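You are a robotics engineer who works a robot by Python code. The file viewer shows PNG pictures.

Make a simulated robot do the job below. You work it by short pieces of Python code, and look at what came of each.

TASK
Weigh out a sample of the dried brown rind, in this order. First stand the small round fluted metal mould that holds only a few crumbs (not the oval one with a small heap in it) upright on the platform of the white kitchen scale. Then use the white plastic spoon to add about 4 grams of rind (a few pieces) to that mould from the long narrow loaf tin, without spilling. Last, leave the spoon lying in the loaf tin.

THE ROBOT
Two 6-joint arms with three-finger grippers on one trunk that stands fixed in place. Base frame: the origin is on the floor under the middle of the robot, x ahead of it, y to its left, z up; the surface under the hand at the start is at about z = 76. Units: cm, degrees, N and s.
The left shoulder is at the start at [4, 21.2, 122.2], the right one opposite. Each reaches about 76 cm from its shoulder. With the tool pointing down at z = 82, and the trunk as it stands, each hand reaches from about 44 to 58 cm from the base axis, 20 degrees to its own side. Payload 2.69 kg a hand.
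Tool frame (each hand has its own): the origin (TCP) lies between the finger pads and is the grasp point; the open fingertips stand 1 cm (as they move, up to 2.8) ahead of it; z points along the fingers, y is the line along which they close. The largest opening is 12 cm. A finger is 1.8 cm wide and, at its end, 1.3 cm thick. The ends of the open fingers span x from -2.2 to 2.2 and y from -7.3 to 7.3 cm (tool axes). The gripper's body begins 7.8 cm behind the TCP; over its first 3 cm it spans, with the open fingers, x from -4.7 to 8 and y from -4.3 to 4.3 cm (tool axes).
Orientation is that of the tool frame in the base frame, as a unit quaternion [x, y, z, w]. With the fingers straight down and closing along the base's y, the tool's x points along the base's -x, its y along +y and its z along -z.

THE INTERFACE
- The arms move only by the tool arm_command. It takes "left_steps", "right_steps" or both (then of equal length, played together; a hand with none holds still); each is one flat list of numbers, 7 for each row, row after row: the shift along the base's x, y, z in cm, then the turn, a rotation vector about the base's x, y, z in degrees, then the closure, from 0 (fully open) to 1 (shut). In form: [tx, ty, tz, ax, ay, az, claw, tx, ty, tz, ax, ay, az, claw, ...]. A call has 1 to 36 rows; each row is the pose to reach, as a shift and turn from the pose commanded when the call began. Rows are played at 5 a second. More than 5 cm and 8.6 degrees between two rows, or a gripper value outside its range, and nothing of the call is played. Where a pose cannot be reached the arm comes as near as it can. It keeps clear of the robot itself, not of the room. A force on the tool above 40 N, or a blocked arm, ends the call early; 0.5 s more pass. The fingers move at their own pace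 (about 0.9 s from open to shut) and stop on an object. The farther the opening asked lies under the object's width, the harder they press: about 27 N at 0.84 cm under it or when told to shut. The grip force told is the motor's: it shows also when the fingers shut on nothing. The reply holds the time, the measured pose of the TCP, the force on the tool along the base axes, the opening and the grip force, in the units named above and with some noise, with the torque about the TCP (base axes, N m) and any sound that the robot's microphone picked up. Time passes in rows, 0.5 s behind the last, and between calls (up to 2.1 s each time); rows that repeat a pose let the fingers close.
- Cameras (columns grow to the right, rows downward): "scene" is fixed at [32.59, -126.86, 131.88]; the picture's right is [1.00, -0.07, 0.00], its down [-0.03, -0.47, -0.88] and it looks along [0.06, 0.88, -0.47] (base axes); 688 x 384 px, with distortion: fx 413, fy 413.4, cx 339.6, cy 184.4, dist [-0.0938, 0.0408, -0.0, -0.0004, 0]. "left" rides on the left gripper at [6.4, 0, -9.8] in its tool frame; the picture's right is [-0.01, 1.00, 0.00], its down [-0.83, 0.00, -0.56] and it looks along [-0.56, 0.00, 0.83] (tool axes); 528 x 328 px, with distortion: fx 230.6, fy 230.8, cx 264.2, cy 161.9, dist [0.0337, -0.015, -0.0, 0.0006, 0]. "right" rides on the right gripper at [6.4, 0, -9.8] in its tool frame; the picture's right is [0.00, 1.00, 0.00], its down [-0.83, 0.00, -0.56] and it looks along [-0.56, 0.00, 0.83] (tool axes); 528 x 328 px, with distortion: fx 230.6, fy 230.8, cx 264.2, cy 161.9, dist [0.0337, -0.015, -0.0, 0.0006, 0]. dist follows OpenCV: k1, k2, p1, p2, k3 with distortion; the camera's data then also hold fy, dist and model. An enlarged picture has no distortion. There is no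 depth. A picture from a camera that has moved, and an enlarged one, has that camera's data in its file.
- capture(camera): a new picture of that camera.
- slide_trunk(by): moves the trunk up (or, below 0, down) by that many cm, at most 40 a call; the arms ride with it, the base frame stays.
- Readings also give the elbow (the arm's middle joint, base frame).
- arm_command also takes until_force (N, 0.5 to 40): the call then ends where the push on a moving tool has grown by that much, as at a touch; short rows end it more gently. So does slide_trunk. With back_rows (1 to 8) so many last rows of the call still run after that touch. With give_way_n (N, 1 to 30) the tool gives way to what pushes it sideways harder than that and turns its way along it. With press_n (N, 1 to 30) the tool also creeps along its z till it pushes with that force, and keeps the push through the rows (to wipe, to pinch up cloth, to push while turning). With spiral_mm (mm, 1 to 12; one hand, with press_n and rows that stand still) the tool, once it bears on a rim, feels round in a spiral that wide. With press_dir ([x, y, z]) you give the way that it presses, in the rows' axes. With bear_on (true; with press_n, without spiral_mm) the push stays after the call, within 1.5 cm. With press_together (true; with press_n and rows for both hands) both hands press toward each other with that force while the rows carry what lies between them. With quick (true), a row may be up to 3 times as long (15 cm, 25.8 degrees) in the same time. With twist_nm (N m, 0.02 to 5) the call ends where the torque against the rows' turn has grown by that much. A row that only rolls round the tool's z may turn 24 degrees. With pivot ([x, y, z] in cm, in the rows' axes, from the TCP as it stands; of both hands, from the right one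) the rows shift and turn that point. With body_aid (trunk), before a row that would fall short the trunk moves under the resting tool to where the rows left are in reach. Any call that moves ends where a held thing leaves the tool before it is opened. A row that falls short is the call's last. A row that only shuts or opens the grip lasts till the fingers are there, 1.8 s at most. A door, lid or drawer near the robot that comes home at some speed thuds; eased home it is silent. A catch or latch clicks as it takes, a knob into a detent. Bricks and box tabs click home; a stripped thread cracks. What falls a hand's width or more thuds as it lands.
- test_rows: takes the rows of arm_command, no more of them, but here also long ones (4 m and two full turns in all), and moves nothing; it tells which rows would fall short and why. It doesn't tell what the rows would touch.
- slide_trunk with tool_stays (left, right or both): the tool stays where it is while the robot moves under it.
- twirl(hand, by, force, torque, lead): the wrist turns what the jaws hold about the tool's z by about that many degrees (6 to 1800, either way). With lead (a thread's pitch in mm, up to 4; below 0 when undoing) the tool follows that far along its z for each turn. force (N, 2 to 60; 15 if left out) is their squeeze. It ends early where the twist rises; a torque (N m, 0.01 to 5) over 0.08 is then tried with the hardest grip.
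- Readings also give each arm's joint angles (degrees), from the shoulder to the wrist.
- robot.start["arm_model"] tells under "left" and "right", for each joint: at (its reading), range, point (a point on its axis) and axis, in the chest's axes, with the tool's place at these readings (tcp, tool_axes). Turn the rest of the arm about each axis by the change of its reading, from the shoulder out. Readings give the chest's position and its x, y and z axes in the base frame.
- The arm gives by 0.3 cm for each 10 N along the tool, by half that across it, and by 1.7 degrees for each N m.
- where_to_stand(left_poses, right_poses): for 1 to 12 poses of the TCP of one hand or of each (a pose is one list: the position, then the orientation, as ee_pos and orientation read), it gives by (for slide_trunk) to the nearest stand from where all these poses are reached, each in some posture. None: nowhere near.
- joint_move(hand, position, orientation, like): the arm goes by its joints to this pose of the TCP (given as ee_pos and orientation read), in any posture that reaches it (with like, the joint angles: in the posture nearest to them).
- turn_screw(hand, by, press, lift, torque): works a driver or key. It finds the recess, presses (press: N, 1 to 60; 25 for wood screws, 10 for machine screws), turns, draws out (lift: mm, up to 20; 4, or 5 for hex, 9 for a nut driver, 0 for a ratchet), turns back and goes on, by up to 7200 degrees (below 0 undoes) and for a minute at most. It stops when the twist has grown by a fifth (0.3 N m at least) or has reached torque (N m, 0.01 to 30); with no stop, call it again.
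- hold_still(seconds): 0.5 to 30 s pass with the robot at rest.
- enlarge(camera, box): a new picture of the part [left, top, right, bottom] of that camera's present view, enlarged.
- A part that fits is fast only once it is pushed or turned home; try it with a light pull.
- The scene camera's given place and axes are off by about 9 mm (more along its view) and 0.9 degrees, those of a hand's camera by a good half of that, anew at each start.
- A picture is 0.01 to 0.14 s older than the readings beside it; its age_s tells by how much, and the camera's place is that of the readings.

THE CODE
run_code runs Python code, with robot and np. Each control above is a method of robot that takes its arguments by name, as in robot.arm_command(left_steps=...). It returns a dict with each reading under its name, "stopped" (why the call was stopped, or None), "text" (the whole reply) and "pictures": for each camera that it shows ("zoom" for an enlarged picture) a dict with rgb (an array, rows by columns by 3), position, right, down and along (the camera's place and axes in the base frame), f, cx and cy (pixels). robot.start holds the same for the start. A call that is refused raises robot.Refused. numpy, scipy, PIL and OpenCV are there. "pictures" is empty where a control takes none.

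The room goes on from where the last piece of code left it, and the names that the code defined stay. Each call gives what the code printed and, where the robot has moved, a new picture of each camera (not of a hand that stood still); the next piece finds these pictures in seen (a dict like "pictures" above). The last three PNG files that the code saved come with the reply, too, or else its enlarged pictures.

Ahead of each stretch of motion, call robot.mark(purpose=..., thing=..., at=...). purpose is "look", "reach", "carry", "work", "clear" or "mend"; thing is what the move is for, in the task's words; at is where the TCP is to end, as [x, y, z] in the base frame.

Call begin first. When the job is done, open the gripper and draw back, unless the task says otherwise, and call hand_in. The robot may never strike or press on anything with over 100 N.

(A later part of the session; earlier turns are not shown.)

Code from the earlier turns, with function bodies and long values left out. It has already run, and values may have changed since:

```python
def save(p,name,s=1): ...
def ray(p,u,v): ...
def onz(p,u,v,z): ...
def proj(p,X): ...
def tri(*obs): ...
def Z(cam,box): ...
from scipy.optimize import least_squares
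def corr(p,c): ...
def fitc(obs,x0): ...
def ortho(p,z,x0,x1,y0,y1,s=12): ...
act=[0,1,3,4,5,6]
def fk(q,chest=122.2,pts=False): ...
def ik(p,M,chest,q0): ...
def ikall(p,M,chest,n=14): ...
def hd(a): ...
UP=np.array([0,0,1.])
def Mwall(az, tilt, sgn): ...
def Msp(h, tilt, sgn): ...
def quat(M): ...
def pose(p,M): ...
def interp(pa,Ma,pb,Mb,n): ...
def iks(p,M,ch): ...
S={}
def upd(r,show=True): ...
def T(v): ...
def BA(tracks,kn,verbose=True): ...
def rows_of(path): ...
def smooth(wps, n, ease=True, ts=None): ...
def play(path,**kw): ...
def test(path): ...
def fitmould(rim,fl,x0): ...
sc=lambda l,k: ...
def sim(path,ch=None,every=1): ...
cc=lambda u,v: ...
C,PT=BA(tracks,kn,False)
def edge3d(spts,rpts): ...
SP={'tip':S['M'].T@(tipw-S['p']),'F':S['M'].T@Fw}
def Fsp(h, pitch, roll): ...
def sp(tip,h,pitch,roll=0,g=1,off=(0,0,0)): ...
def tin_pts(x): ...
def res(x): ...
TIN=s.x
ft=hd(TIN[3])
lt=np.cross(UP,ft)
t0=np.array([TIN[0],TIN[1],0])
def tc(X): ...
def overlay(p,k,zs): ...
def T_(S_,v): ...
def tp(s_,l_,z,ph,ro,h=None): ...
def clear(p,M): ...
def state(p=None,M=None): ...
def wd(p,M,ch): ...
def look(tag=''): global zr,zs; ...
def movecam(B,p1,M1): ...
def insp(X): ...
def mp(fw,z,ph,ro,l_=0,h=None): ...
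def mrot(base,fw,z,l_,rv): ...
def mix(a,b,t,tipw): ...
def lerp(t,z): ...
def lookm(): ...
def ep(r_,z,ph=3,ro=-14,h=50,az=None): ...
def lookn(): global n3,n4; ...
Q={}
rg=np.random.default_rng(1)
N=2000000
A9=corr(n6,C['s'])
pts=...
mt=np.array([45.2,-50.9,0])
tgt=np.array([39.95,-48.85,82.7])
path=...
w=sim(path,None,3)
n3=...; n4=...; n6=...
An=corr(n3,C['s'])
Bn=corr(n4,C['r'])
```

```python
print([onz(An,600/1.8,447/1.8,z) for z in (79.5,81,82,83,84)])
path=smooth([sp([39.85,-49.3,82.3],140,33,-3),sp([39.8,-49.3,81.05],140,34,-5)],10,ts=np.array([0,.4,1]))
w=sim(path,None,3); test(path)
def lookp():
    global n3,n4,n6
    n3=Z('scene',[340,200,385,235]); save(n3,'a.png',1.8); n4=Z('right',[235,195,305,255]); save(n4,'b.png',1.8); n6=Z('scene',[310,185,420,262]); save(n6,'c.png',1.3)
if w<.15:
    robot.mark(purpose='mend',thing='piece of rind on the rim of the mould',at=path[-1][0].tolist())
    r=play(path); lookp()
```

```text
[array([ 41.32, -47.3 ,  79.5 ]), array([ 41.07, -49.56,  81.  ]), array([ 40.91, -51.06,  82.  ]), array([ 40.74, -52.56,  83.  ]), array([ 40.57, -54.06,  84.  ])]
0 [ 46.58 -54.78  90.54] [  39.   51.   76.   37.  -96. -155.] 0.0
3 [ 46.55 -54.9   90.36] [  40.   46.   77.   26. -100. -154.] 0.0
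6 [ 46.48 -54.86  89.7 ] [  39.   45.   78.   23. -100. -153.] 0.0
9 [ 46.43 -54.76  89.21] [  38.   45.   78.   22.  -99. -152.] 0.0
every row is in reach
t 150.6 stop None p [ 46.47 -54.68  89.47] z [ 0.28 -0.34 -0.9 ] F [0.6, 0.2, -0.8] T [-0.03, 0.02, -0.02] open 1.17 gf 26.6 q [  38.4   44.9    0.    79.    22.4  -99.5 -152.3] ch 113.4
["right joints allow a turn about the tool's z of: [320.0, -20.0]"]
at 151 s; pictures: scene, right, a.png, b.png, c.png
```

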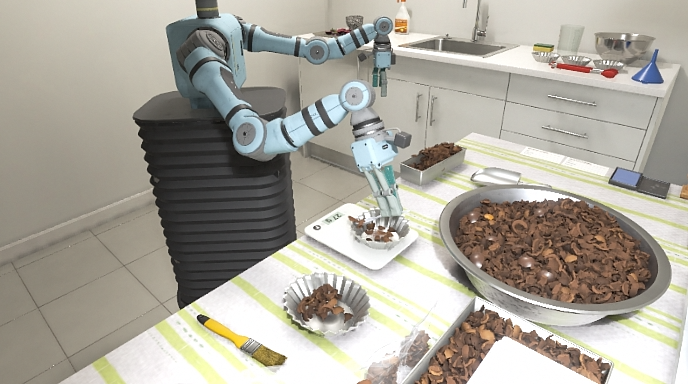

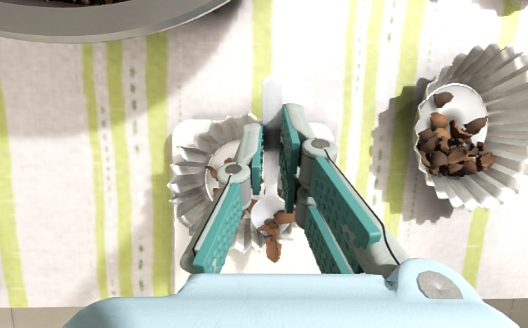

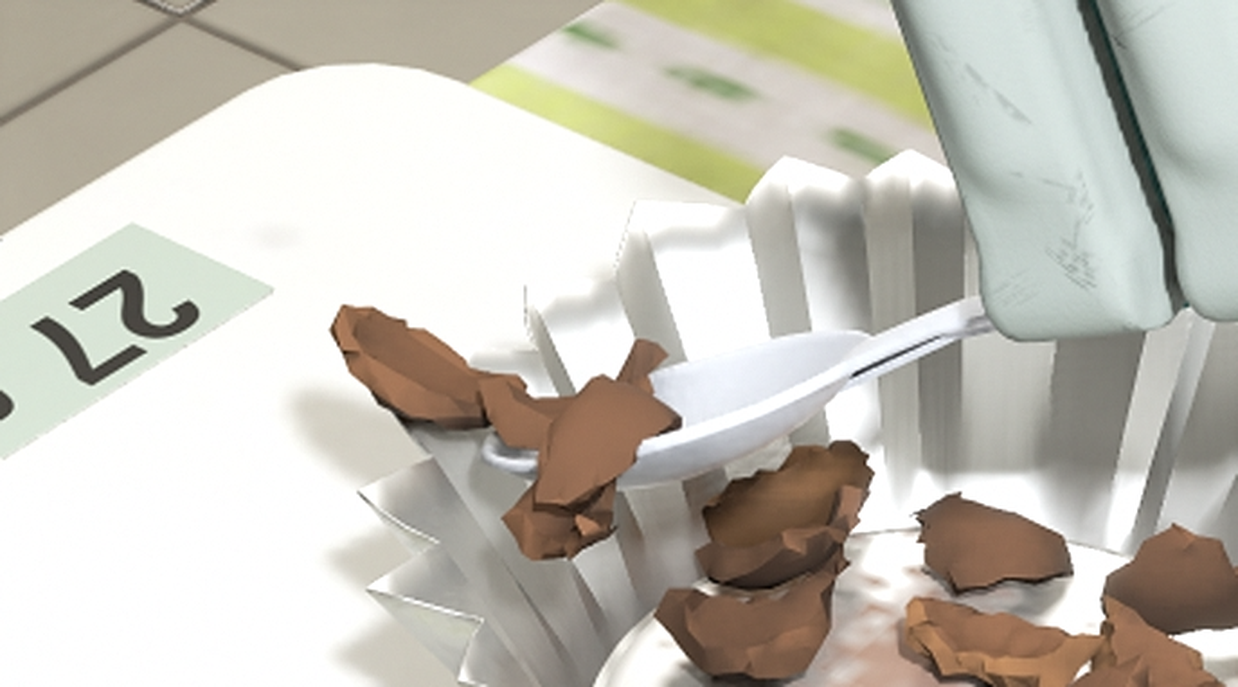

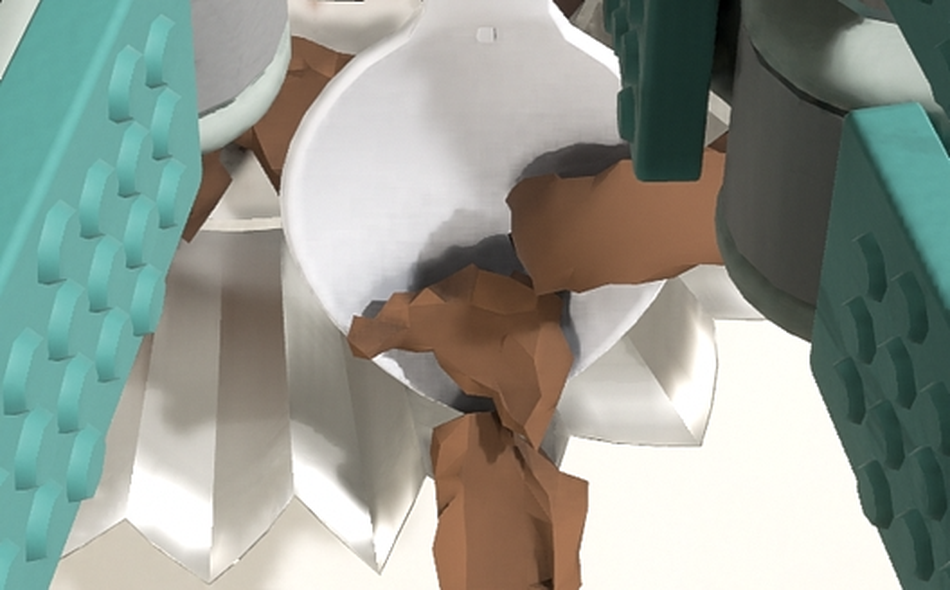

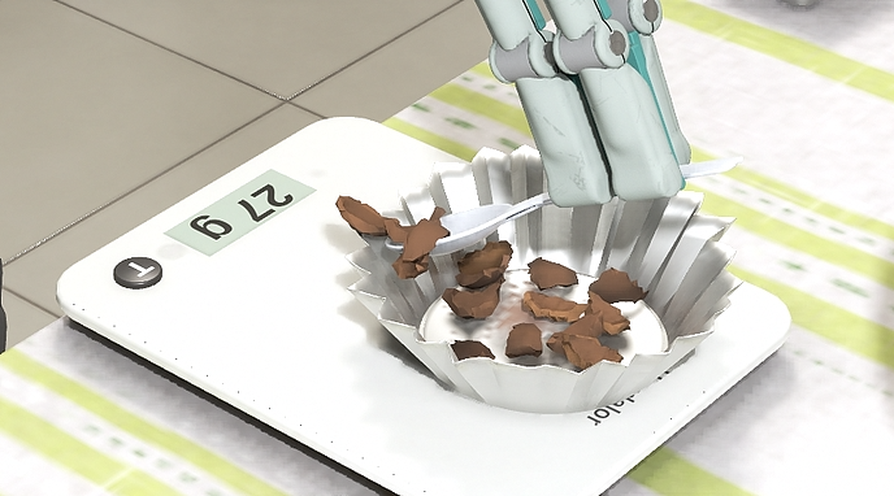

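```python
b_=np.array([39.85,-49.3,81.2])-hd(148)*1.6
path=smooth([sp(b_,140,34,-4),sp(b_+UP*2.5-hd(148)*.8,136,29,0),sp([43,-48.5,85.3],95,15,3),sp([47,-42,85.5],62,2,2)],26,ts=np.array([0,.1,.22,.62,1]))
w=sim(path,None,5); test(path)
above=tp(15.6,-.3,85.6,-8,0)
if w<.15:
    robot.mark(purpose='carry',thing='white plastic spoon',at=above[0].tolist())
    r=play(path)
    path=smooth([sp([56,-27,85.6],48,-3,2),tp(8,-.5,85.6,-5,0,42),above],26)
    w=sim(path,None,5); test(path); print(np.round([clear(p,M) for p,M,g in path],1))
    if w<.15: r=play(path)
    h1r=Z('right',[190,130,360,276]); save(h1r,'a.png',2); h1s=Z('scene',[390,125,475,188]); save(h1s,'b.png',2); n6=Z('scene',[300,170,460,272]); save(n6,'c.png',1.5)
```

```text
0 [ 46.5  -54.79  89.21] [  39.   45.   78.   22.  -99. -153.] 0.0
5 [ 48.03 -55.93  89.61] [  44.   44.   70.   21.  -96. -157.] 0.0
10 [ 47.13 -58.31  90.9 ] [  60.   44.   47.   18.  -98. -154.] 0.0
15 [ 43.29 -59.05  89.99] [  66.   45.   35.   16. -101. -127.] 0.0
20 [ 41.78 -54.73  88.56] [  52.   48.   53.   34. -110.  -96.] 0.0
25 [ 41.41 -52.18  87.86] [  45.   50.   63.   43. -112.  -81.] 0.0
every row is in reach
t 156.4 stop None p [ 41.33 -52.07  87.98] z [ 0.08  0.07 -0.99] F [-0.2, 0.6, 0.0] T [0.02, 0.0, -0.02] open 1.17 gf 26.9 q [  44.5   49.8    0.    63.5   42.8 -112.   -80.8] ch 113.4
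["right joints allow a turn about the tool's z of: [250.0, -90.0]"]
0 [ 41.44 -52.04  87.85] [  45.   50.   63.   43. -112.  -81.] 0.0
5 [ 42.75 -47.6   87.58] [  41.   46.   73.   45. -113.  -68.] 0.0
10 [ 46.45 -38.72  87.09] [  41.   34.   81.   39. -115.  -51.] 0.43
15 [ 52.27 -28.96  86.71] [  50.   16.   73.   22. -114.  -44.] 0.0
20 [ 58.2  -22.11  86.24] [  61.    6.   50.   13. -100.  -41.] 0.0
25 [ 60.76 -19.8   85.91] [ 68.   3.  34.  12. -90. -41.] 0.0
right hand would fall short: row 11, 12, 13, 14, 15 (row 11: joint 5 at its end (1 is at the shoulder); short by 1.2 cm and 1.0 degrees; another posture of the arm reaches the last pose; with body_aid the robot looks for a place from which the rows are in reach)
[9.  9.  9.  9.  9.  9.  9.  9.  9.  9.  8.9 7.2 5.8 4.5 3.7 3.4 3.6 3.6
 3.3 2.8 2.3 2.  1.8 1.6 1.7 1.7]
at 157 s; pictures: scene, right, a.png, b.png, c.png
```

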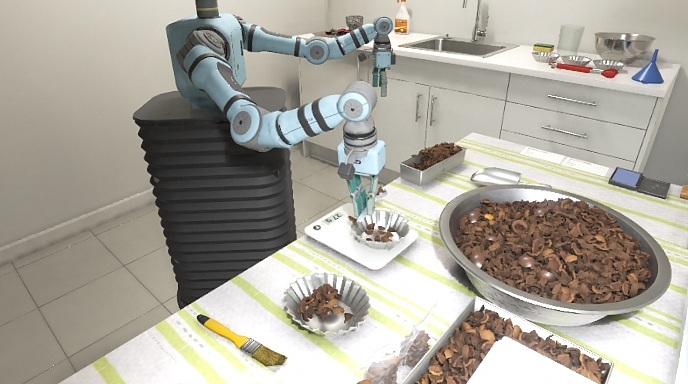

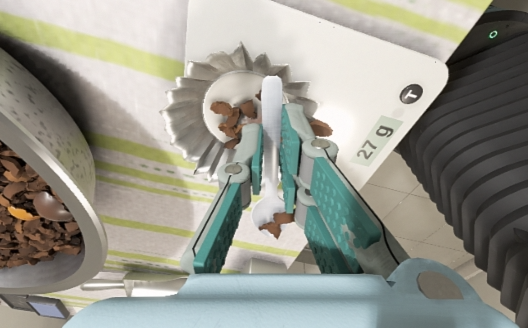

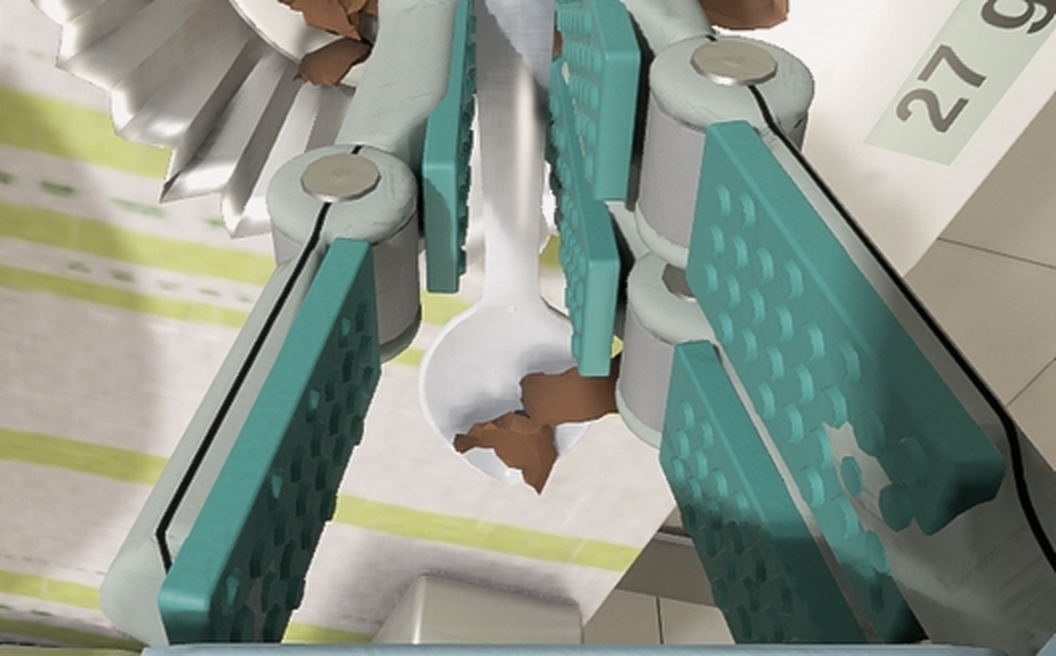

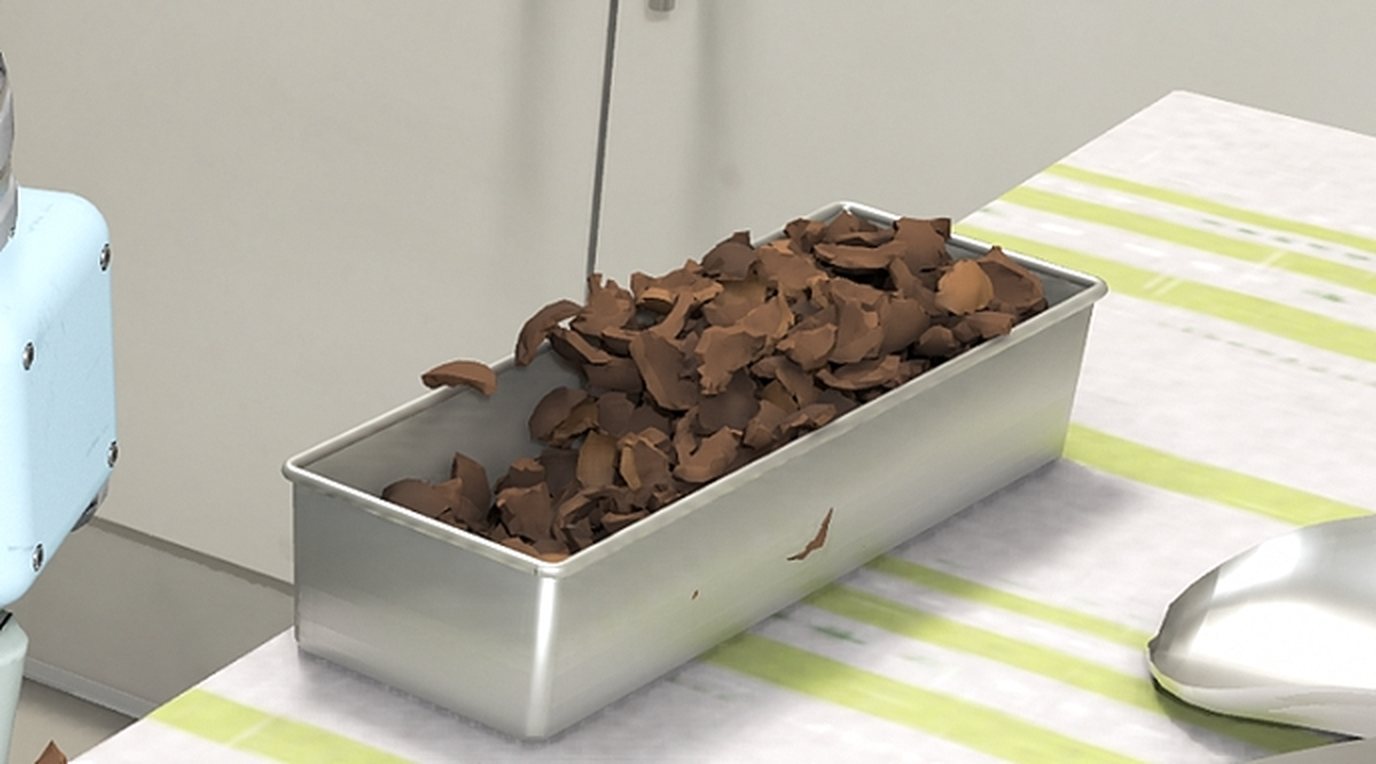

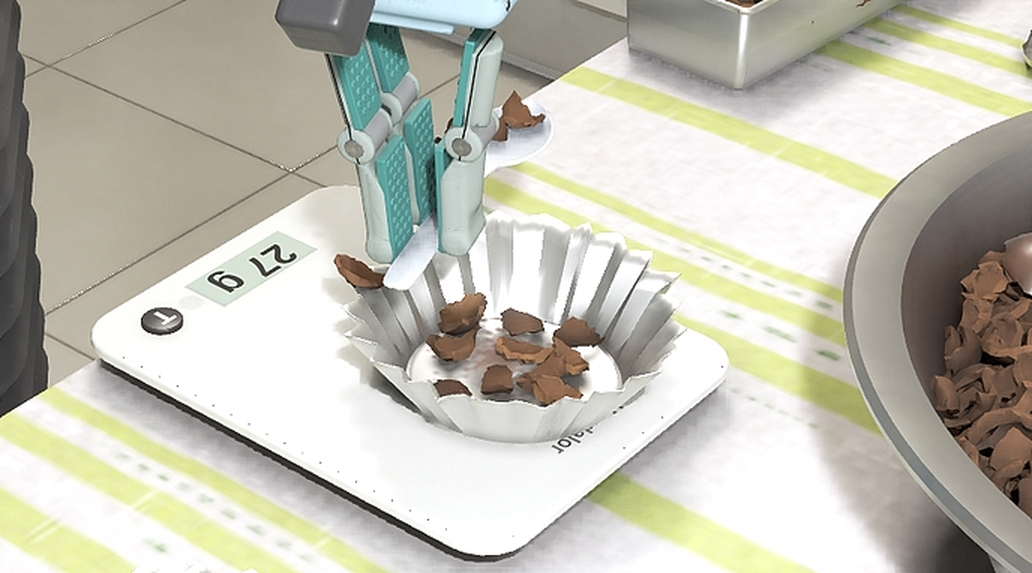

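```python
fr=Z('right',[295,100,345,150]); save(fr,'c.png',1.6)
above=tp(15.6,-.3,85.3,-8,0)
path=smooth([sp([53,-32,84.9],51,-4,2),tp(8,-.5,85.1,-6,0,42),above],28)
w=sim(path,None,5); test(path); print(np.round([clear(p,M) for p,M,g in path],1))
if w<.15:
    robot.mark(purpose='carry',thing='white plastic spoon',at=above[0].tolist())
    r=play(path)
    h1r=Z('right',[190,130,360,276]); save(h1r,'a.png',2); h1s2=Z('scene',[390,125,475,188]); save(h1s2,'b.png',2)
```

```text
0 [ 41.44 -52.07  87.84] [  45.   50.   63.   43. -112.  -81.] 0.0
5 [ 42.55 -48.38  87.03] [  41.   48.   70.   47. -111.  -70.] 0.0
10 [ 45.63 -40.67  86.03] [  39.   38.   79.   44. -112.  -53.] 0.0
15 [ 50.86 -31.28  85.91] [  46.   21.   76.   27. -113.  -45.] 0.0
20 [ 56.55 -23.74  85.79] [  56.    8.   58.   15. -104.  -41.] 0.0
25 [ 60.39 -20.12  85.63] [ 66.   3.  37.  12. -91. -41.] 0.0
27 [ 60.76 -19.8   85.61] [ 68.   3.  33.  12. -89. -41.] 0.0
every row is in reach
[9.  9.  9.  9.  9.  9.  9.  9.  9.  9.  9.  8.6 6.9 5.4 4.1 3.2 2.8 2.9
 3.  2.8 2.5 2.1 1.7 1.6 1.4 1.3 1.4 1.5]
t 162.8 stop None p [ 60.7  -19.62  85.86] z [ 0.21  0.18 -0.96] F [0.5, 0.7, -0.9] T [-0.05, 0.04, -0.01] open 1.17 gf 26.6 q [ 67.8   2.7   0.   33.6  11.7 -89.5 -40.3] ch 113.4
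["right joints allow a turn about the tool's z of: [210.0, -130.0]"]
at 163 s; pictures: scene, right, c.png, a.png, b.png
```

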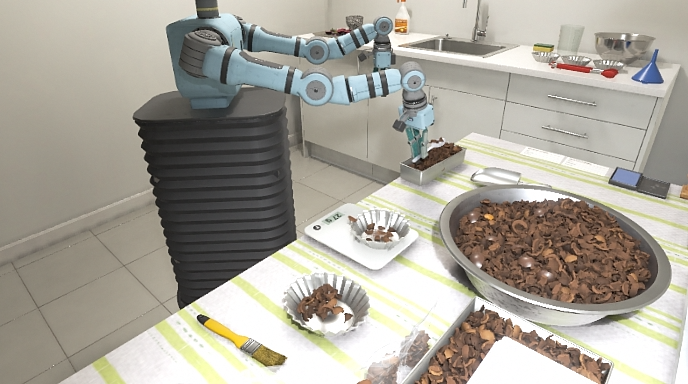

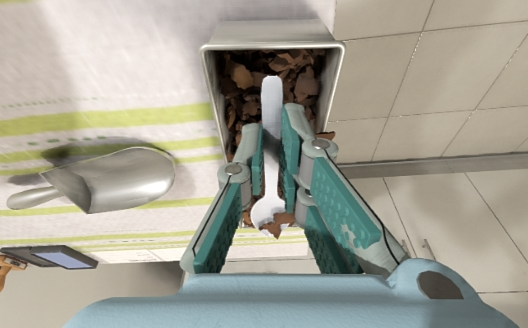

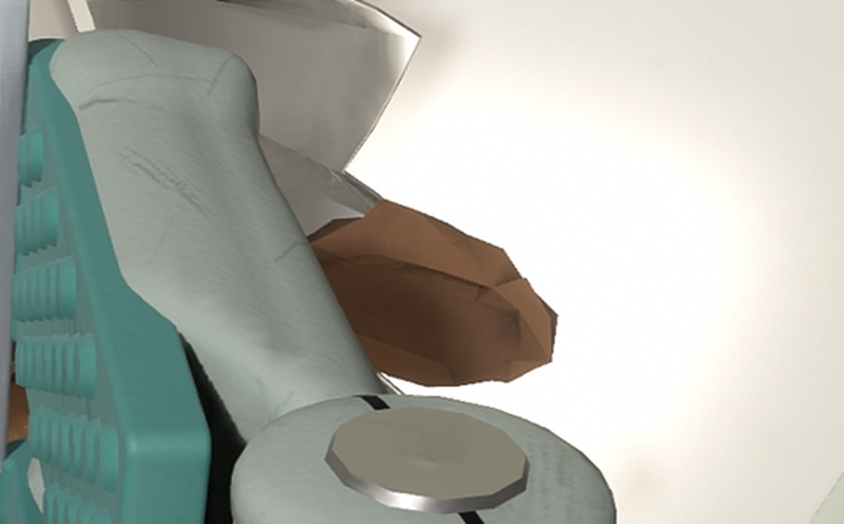

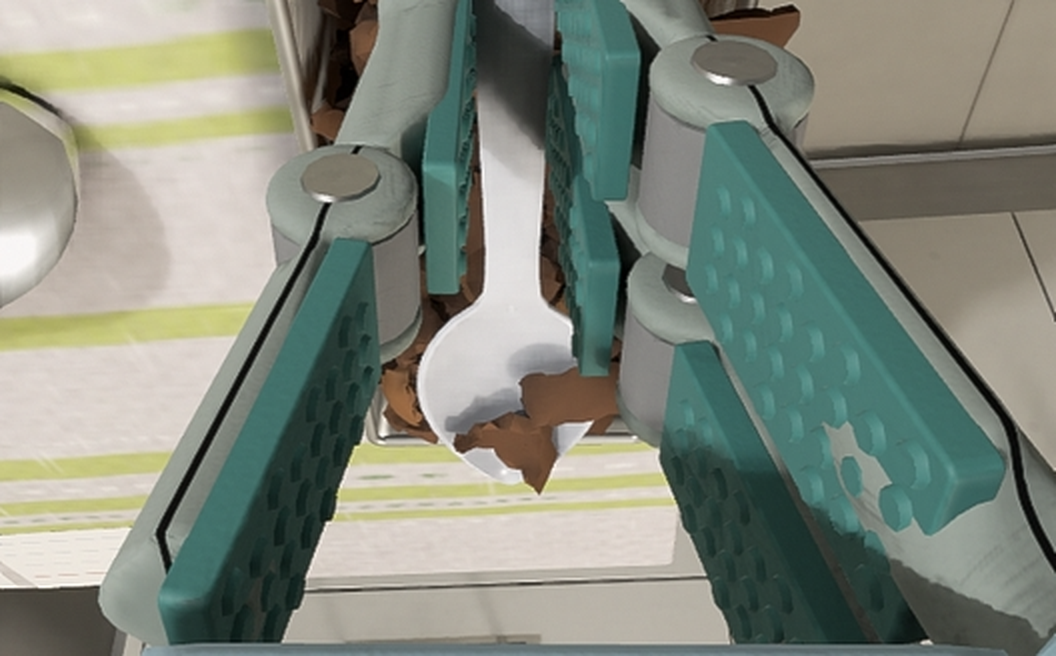

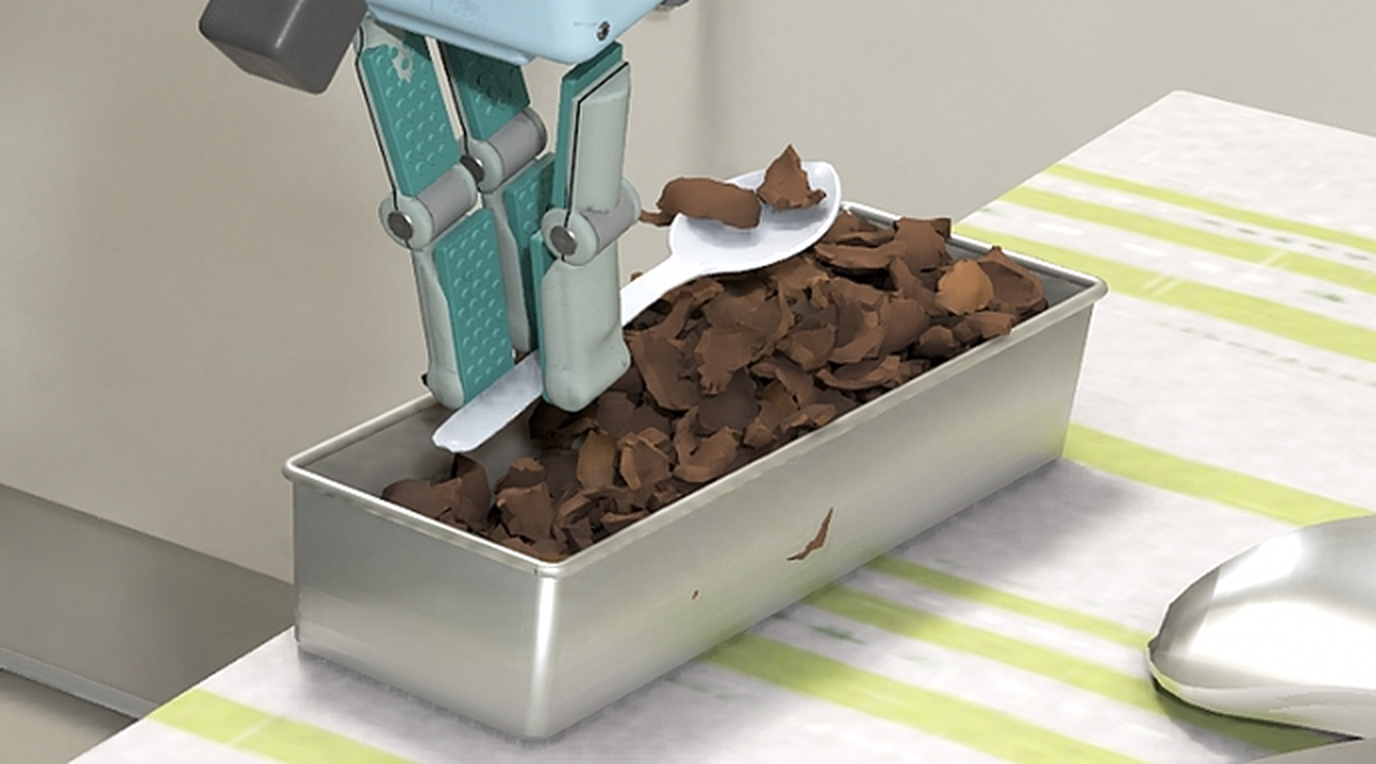

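```python
An=corr(h1s,C['s'])
def onl(p,u,v,l_):
    o,d=ray(p,u,v); return tc(o+d*(l_-(o-t0)@lt)/(d@lt))
for uv in ((655,345),(725,335),(770,305),(800,265)): print(uv,onl(An,uv[0]/2,uv[1]/2,-.5),onl(An,uv[0]/2,uv[1]/2,.5))
Bn=corr(h1r,C['r']); X,e=tri((An,423/2,379/2),(Bn,798/2,10/2)); print('rim flake outer end',tc(X),e)
down=tp(15.7,-.6,83.3,-12,0)
path=smooth([down],10); w=sim(path,None,5); test(path)
robot.mark(purpose='carry',thing='white plastic spoon',at=down[0].tolist())
r=play(path,until_force=3)
a=Z('right',[170,10,380,276]); save(a,'a.png',2); b=Z('scene',[390,125,475,188]); save(b,'b.png',2); print(state())
```

```text
(655, 345) [ 8.63 -0.5  82.6 ] [10.14  0.5  81.82]
(725, 335) [11.66 -0.5  81.92] [13.22  0.5  81.13]
(770, 305) [13.54 -0.5  82.15] [15.14  0.5  81.36]
(800, 265) [14.71 -0.5  82.88] [16.32  0.5  82.1 ]
rim flake outer end [ 6.62  4.75 80.7 ] [0.07904836704841366, 0.07904836704839731]
0 [ 60.77 -19.8   85.55] [ 68.   3.  33.  12. -89. -41.] 0.0
5 [ 60.94 -19.9   83.76] [ 64.   4.  36.  14. -86. -42.] 0.0
9 [ 61.04 -19.96  82.79] [ 63.   4.  36.  15. -84. -42.] 0.0
every row is in reach
t 165.1 stop None p [ 61.1  -19.88  82.79] z [ 0.26  0.22 -0.94] F [-0.3, -0.2, 1.1] T [0.03, -0.03, 0.0] open 1.17 gf 26.9 q [ 62.8   4.    0.   36.4  15.5 -84.4 -41.9] ch 113.4
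["right joints allow a turn about the tool's z of: [210.0, -130.0]"]
(array([15.8 , -0.58, 83.31]), array([ 40.21, -12.03,  -0.2 ]))
at 166 s; pictures: scene, right, a.png, b.png
```

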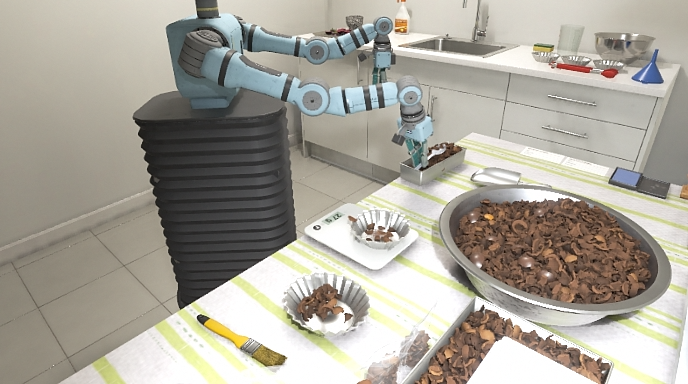

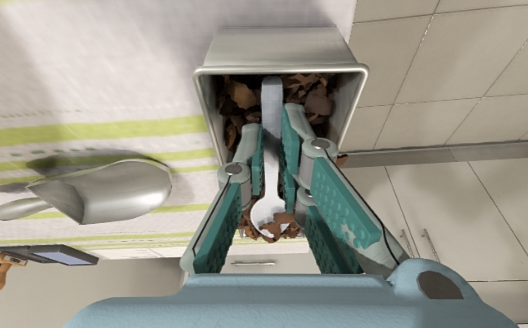

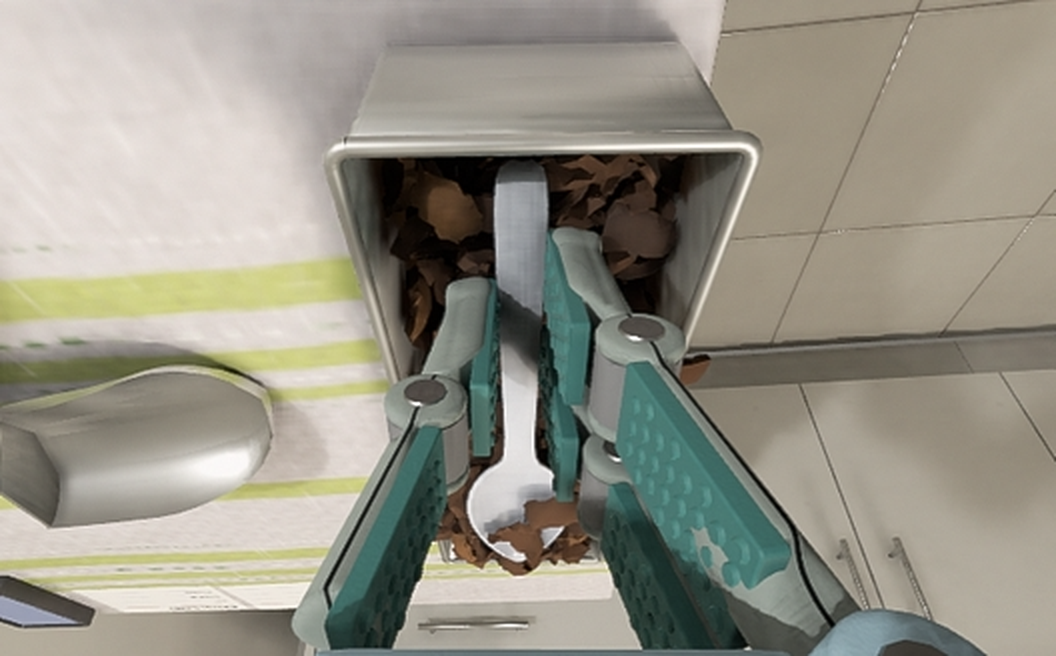

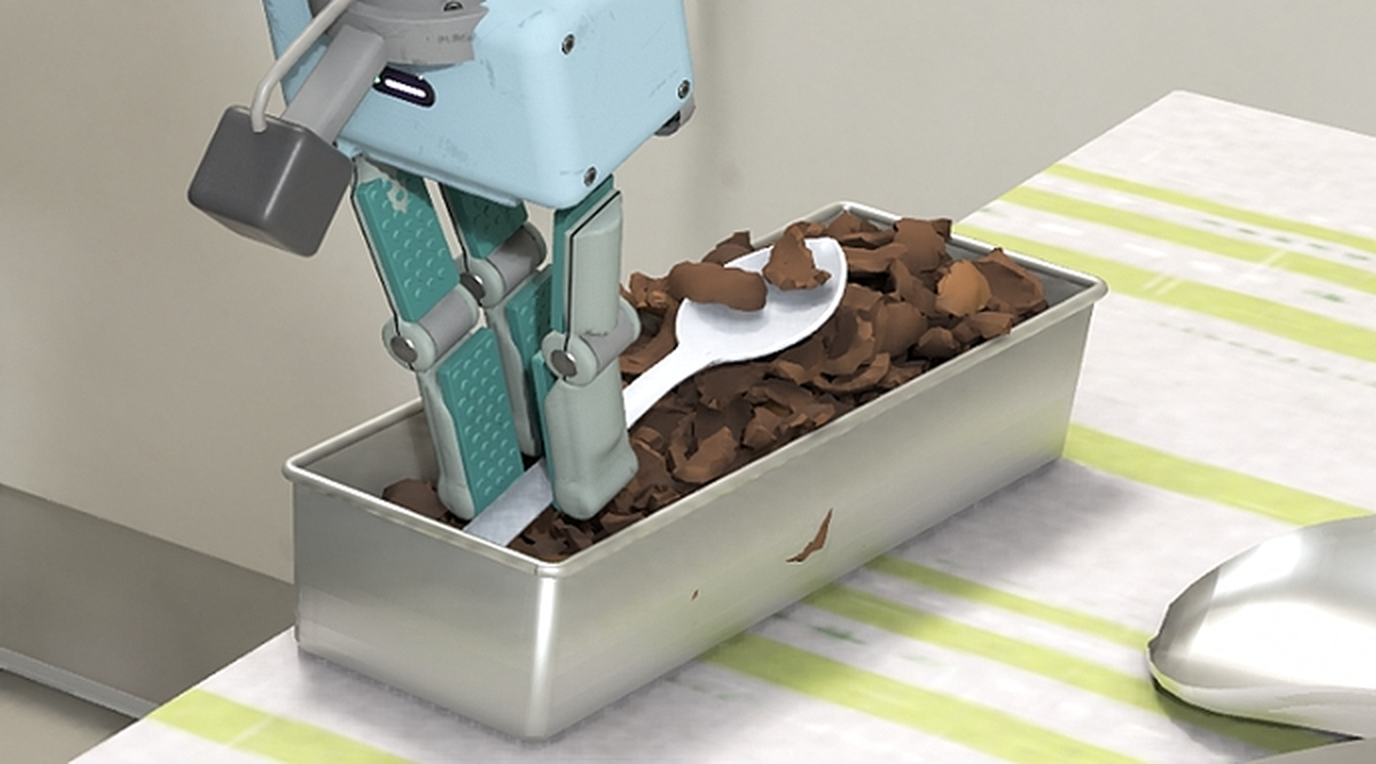

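```python
down=tp(15.7,-.6,82.85,-11.5,0)
r=play(smooth([down],3),until_force=3)
p_,M_=S['cp'].copy(),S['cM'].copy()
Mt=Msp(TIN[3],14,-1)
def tipc(s_,l_,z,M=None):
    M=Mt if M is None else M
    return t0+ft*s_+lt*l_+UP*z-M[:,2]*2.78
pv=tipc(6.0,3.6,84.8)
robot.mark(purpose='clear',thing='white plastic spoon',at=pv.tolist())
S['g']=.81
path=[(p_,M_,.81)]*2+smooth([(p_-M_[:,2]*3,M_,.81),(pv,Mt,.66)],10)
w=sim(path,None,5); test(path)
r=play(path)
k1=Z('right',[215,50,330,200]); save(k1,'a.png',2.2); k2=Z('scene',[390,130,470,188]); save(k2,'b.png',2)
```

```text
t 169.2 stop None p [ 61.08 -19.72  82.5 ] z [ 0.26  0.21 -0.94] F [-0.4, -0.3, 1.4] T [0.04, -0.05, 0.05] open 1.17 gf 26.8 q [ 63.5   3.8   0.   34.3  14.9 -83.5 -42.2] ch 113.4
["right joints allow a turn about the tool's z of: [210.0, -130.0]"]
0 [ 61.03 -19.96  82.44] [ 63.   4.  34.  15. -83. -42.] 0.0
5 [ 60.26 -20.6   85.26] [ 61.   5.  45.  16. -92. -41.] 0.0
10 [ 59.52 -16.19  87.49] [ 66.  -2.  43.   8. -97. -37.] 0.0
11 [ 59.5  -15.88  87.5 ] [ 66.  -2.  42.   8. -97. -37.] 0.0
every row is in reach
t 172.6 stop None p [ 59.55 -15.84  87.45] z [ 0.18  0.16 -0.97] F [0.5, 0.6, 0.3] T [-0.01, 0.05, -0.05] open 3.93 gf 0.1 q [ 66.7  -2.2   0.   40.8   8.1 -96.6 -36.7] ch 113.4
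["right joints allow a turn about the tool's z of: [200.0, -130.0]"]
at 173 s; pictures: scene, right, a.png, b.png
```

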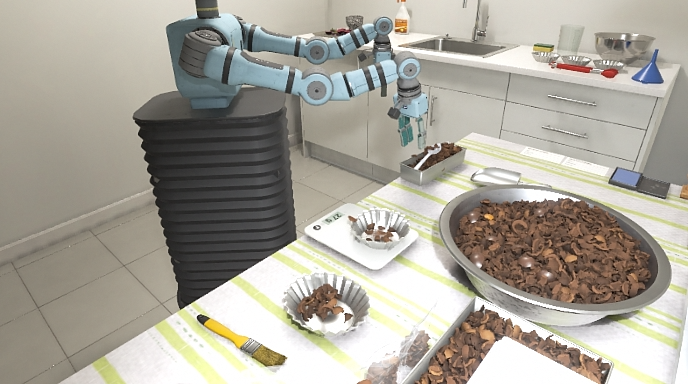

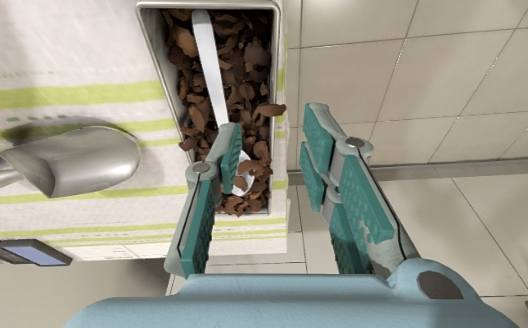

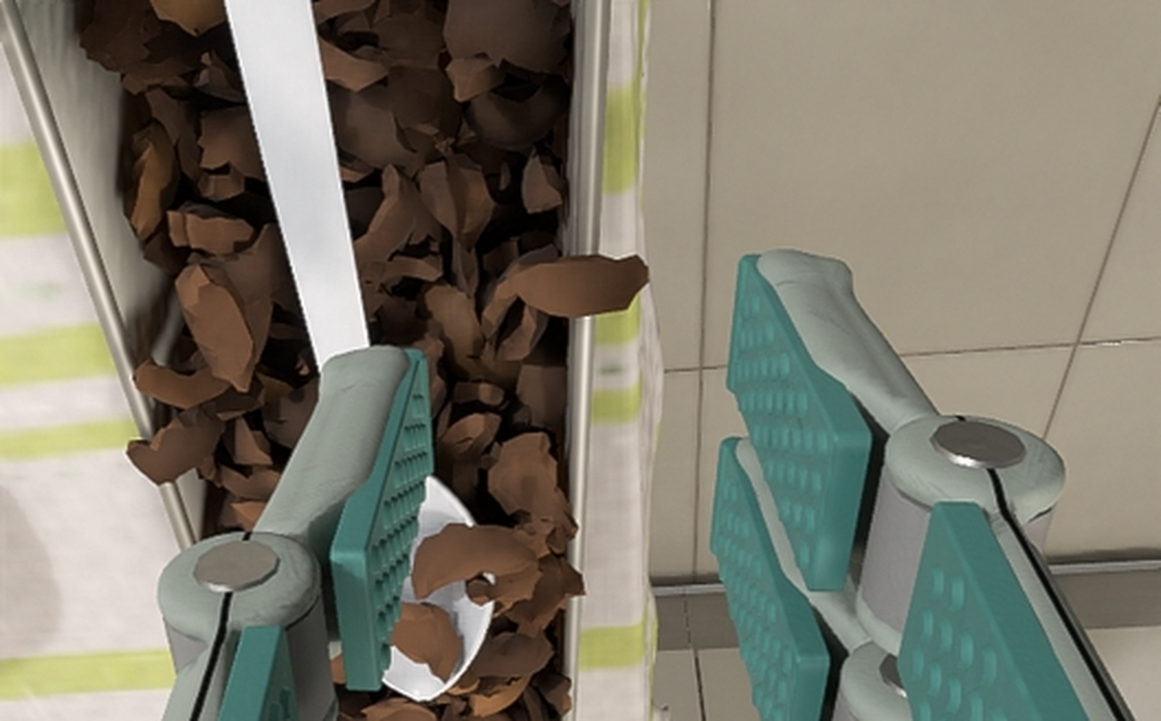

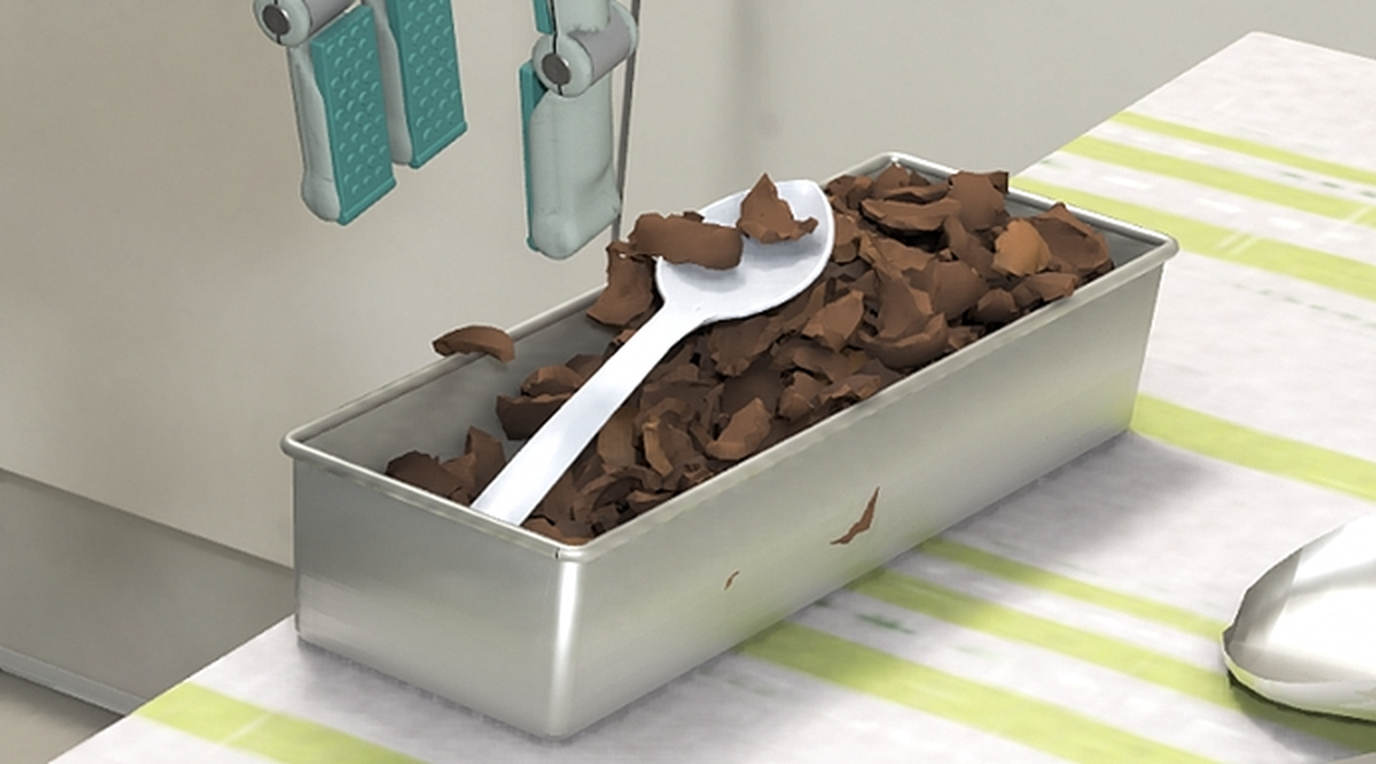

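```python
An=corr(k2,C['s']); Bn=corr(k1,C['r'])
for n,a_,b_ in (('outer',(434,346),(646,268)),('inner',(513,356),(507,288)),('top',(478,326),(578,295))):
    X,e=tri((An,a_[0]/2,a_[1]/2),(Bn,b_[0]/2.2,b_[1]/2.2)); print(n,tc(X),round(e[0],2))
print('rim',tc(onz(Bn,590/2.2,200/2.2,80.7)),'handle',tc(onz(Bn,352/2.2,250/2.2,80.3)))
for u,v,x in ((742,257,2.2),(722,440,-.4),(425,352,.9)):
    o,d=ray(Bn,u/2.2,v/2.2); o=S['M'].T@(o-S['p']); d=S['M'].T@d; print(o+d*(x-o[0])/d[0])
L=robot.capture(camera='left')['pictures']['left']; save(L,'a.png',2)
save(Z('right',[270,0,528,200]),'b.png',2)
save(Z('left',[0,0,260,170]),'c.png',2)
```

```text
outer [ 6.76  4.9  80.57] 0.04
inner [ 6.76  2.65 81.06] 0.08
top [ 6.71  3.73 81.44] 0.01
rim [ 5.47  3.9  80.7 ] handle [ 6.63  0.05 80.3 ]
[2.2  1.86 2.2 ]
[-0.4   1.9   2.44]
[ 0.9  -1.98  2.35]
at 173 s; pictures: a.png, b.png, c.png
```

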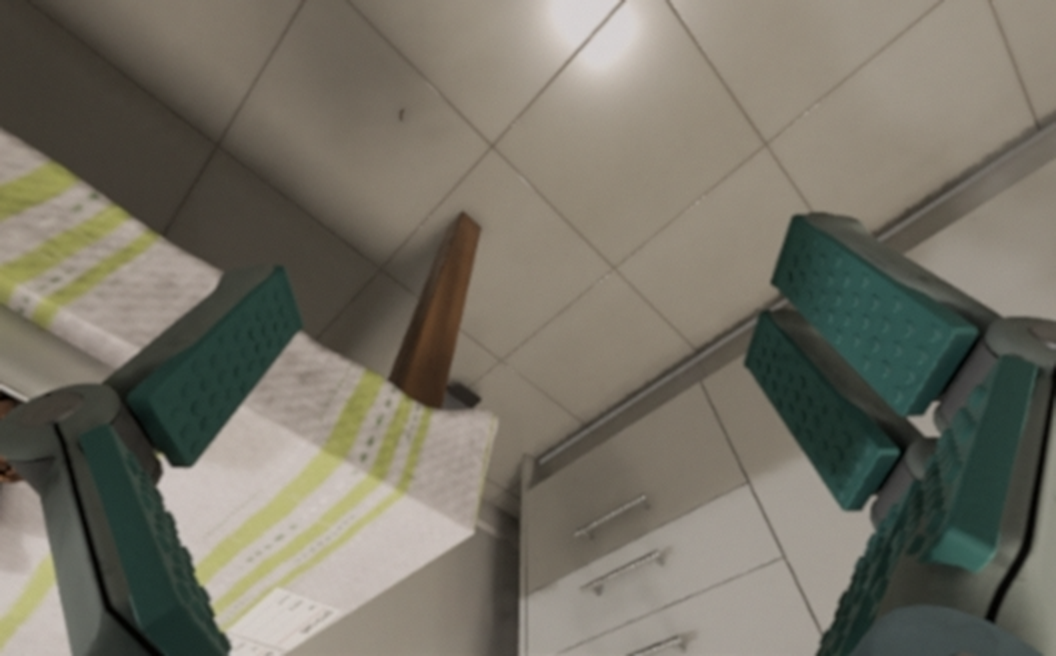

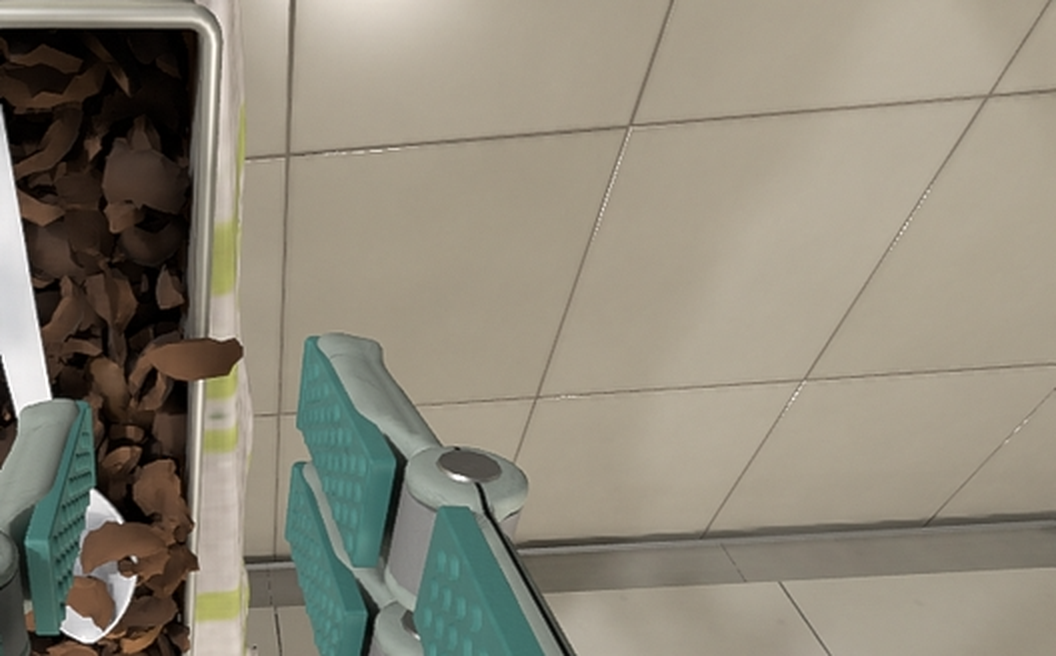

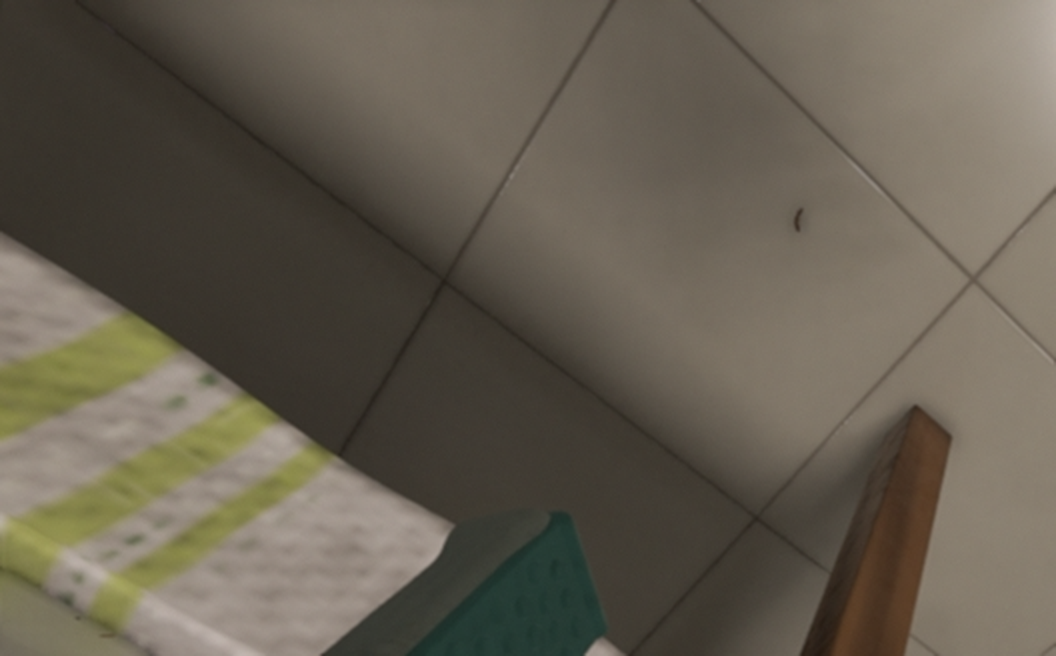

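```python
Xf=onz(L,201,57.5,.5); print('floor flake',Xf,'from left shoulder at lowest trunk',np.linalg.norm(Xf-[4,21.2,87.2]))
Mk=Msp(TIN[3]-7,14,-1)
fc=t0+ft*6.76+lt*3.85+UP*80.85
pk=fc-Mk@np.array([.62,0,1.75])
path=smooth([(pk+UP*2,Mk,.73),(pk,Mk,.73)],9); path=[(p,M,.73) for p,M,g in path]
w=sim(path,None,4); test(path)
robot.mark(purpose='mend',thing='piece of rind on the rim of the loaf tin',at=pk.tolist())
def lookk():
    global k1,k2
    k1=Z('right',[220,80,330,190]); save(k1,'a.png',2); k2=Z('scene',[390,135,455,185]); save(k2,'b.png',1.7)
if w<.15: r=play(path,until_force=3); lookk()
```

```text
floor flake [65.88 -4.18  0.5 ] from left shoulder at lowest trunk 109.50127853895259
0 [ 59.58 -15.79  87.41] [ 66.  -2.  41.   8. -96. -36.] 0.0
4 [ 60.56 -14.69  85.11] [ 68.  -4.  32.   5. -88. -29.] 0.0
8 [ 60.59 -14.66  82.7 ] [ 68.  -4.  26.   5. -82. -30.] 0.0
every row is in reach
t 175.9 stop None p [ 60.54 -14.5   82.71] z [ 0.2   0.13 -0.97] F [0.5, 0.0, 0.8] T [-0.03, 0.03, -0.01] open 3.26 gf 0.0 q [ 68.   -4.    0.   26.3   5.6 -82.4 -29.9] ch 113.4
["right joints allow a turn about the tool's z of: [200.0, -140.0]"]
at 177 s; pictures: scene, right, a.png, b.png
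```

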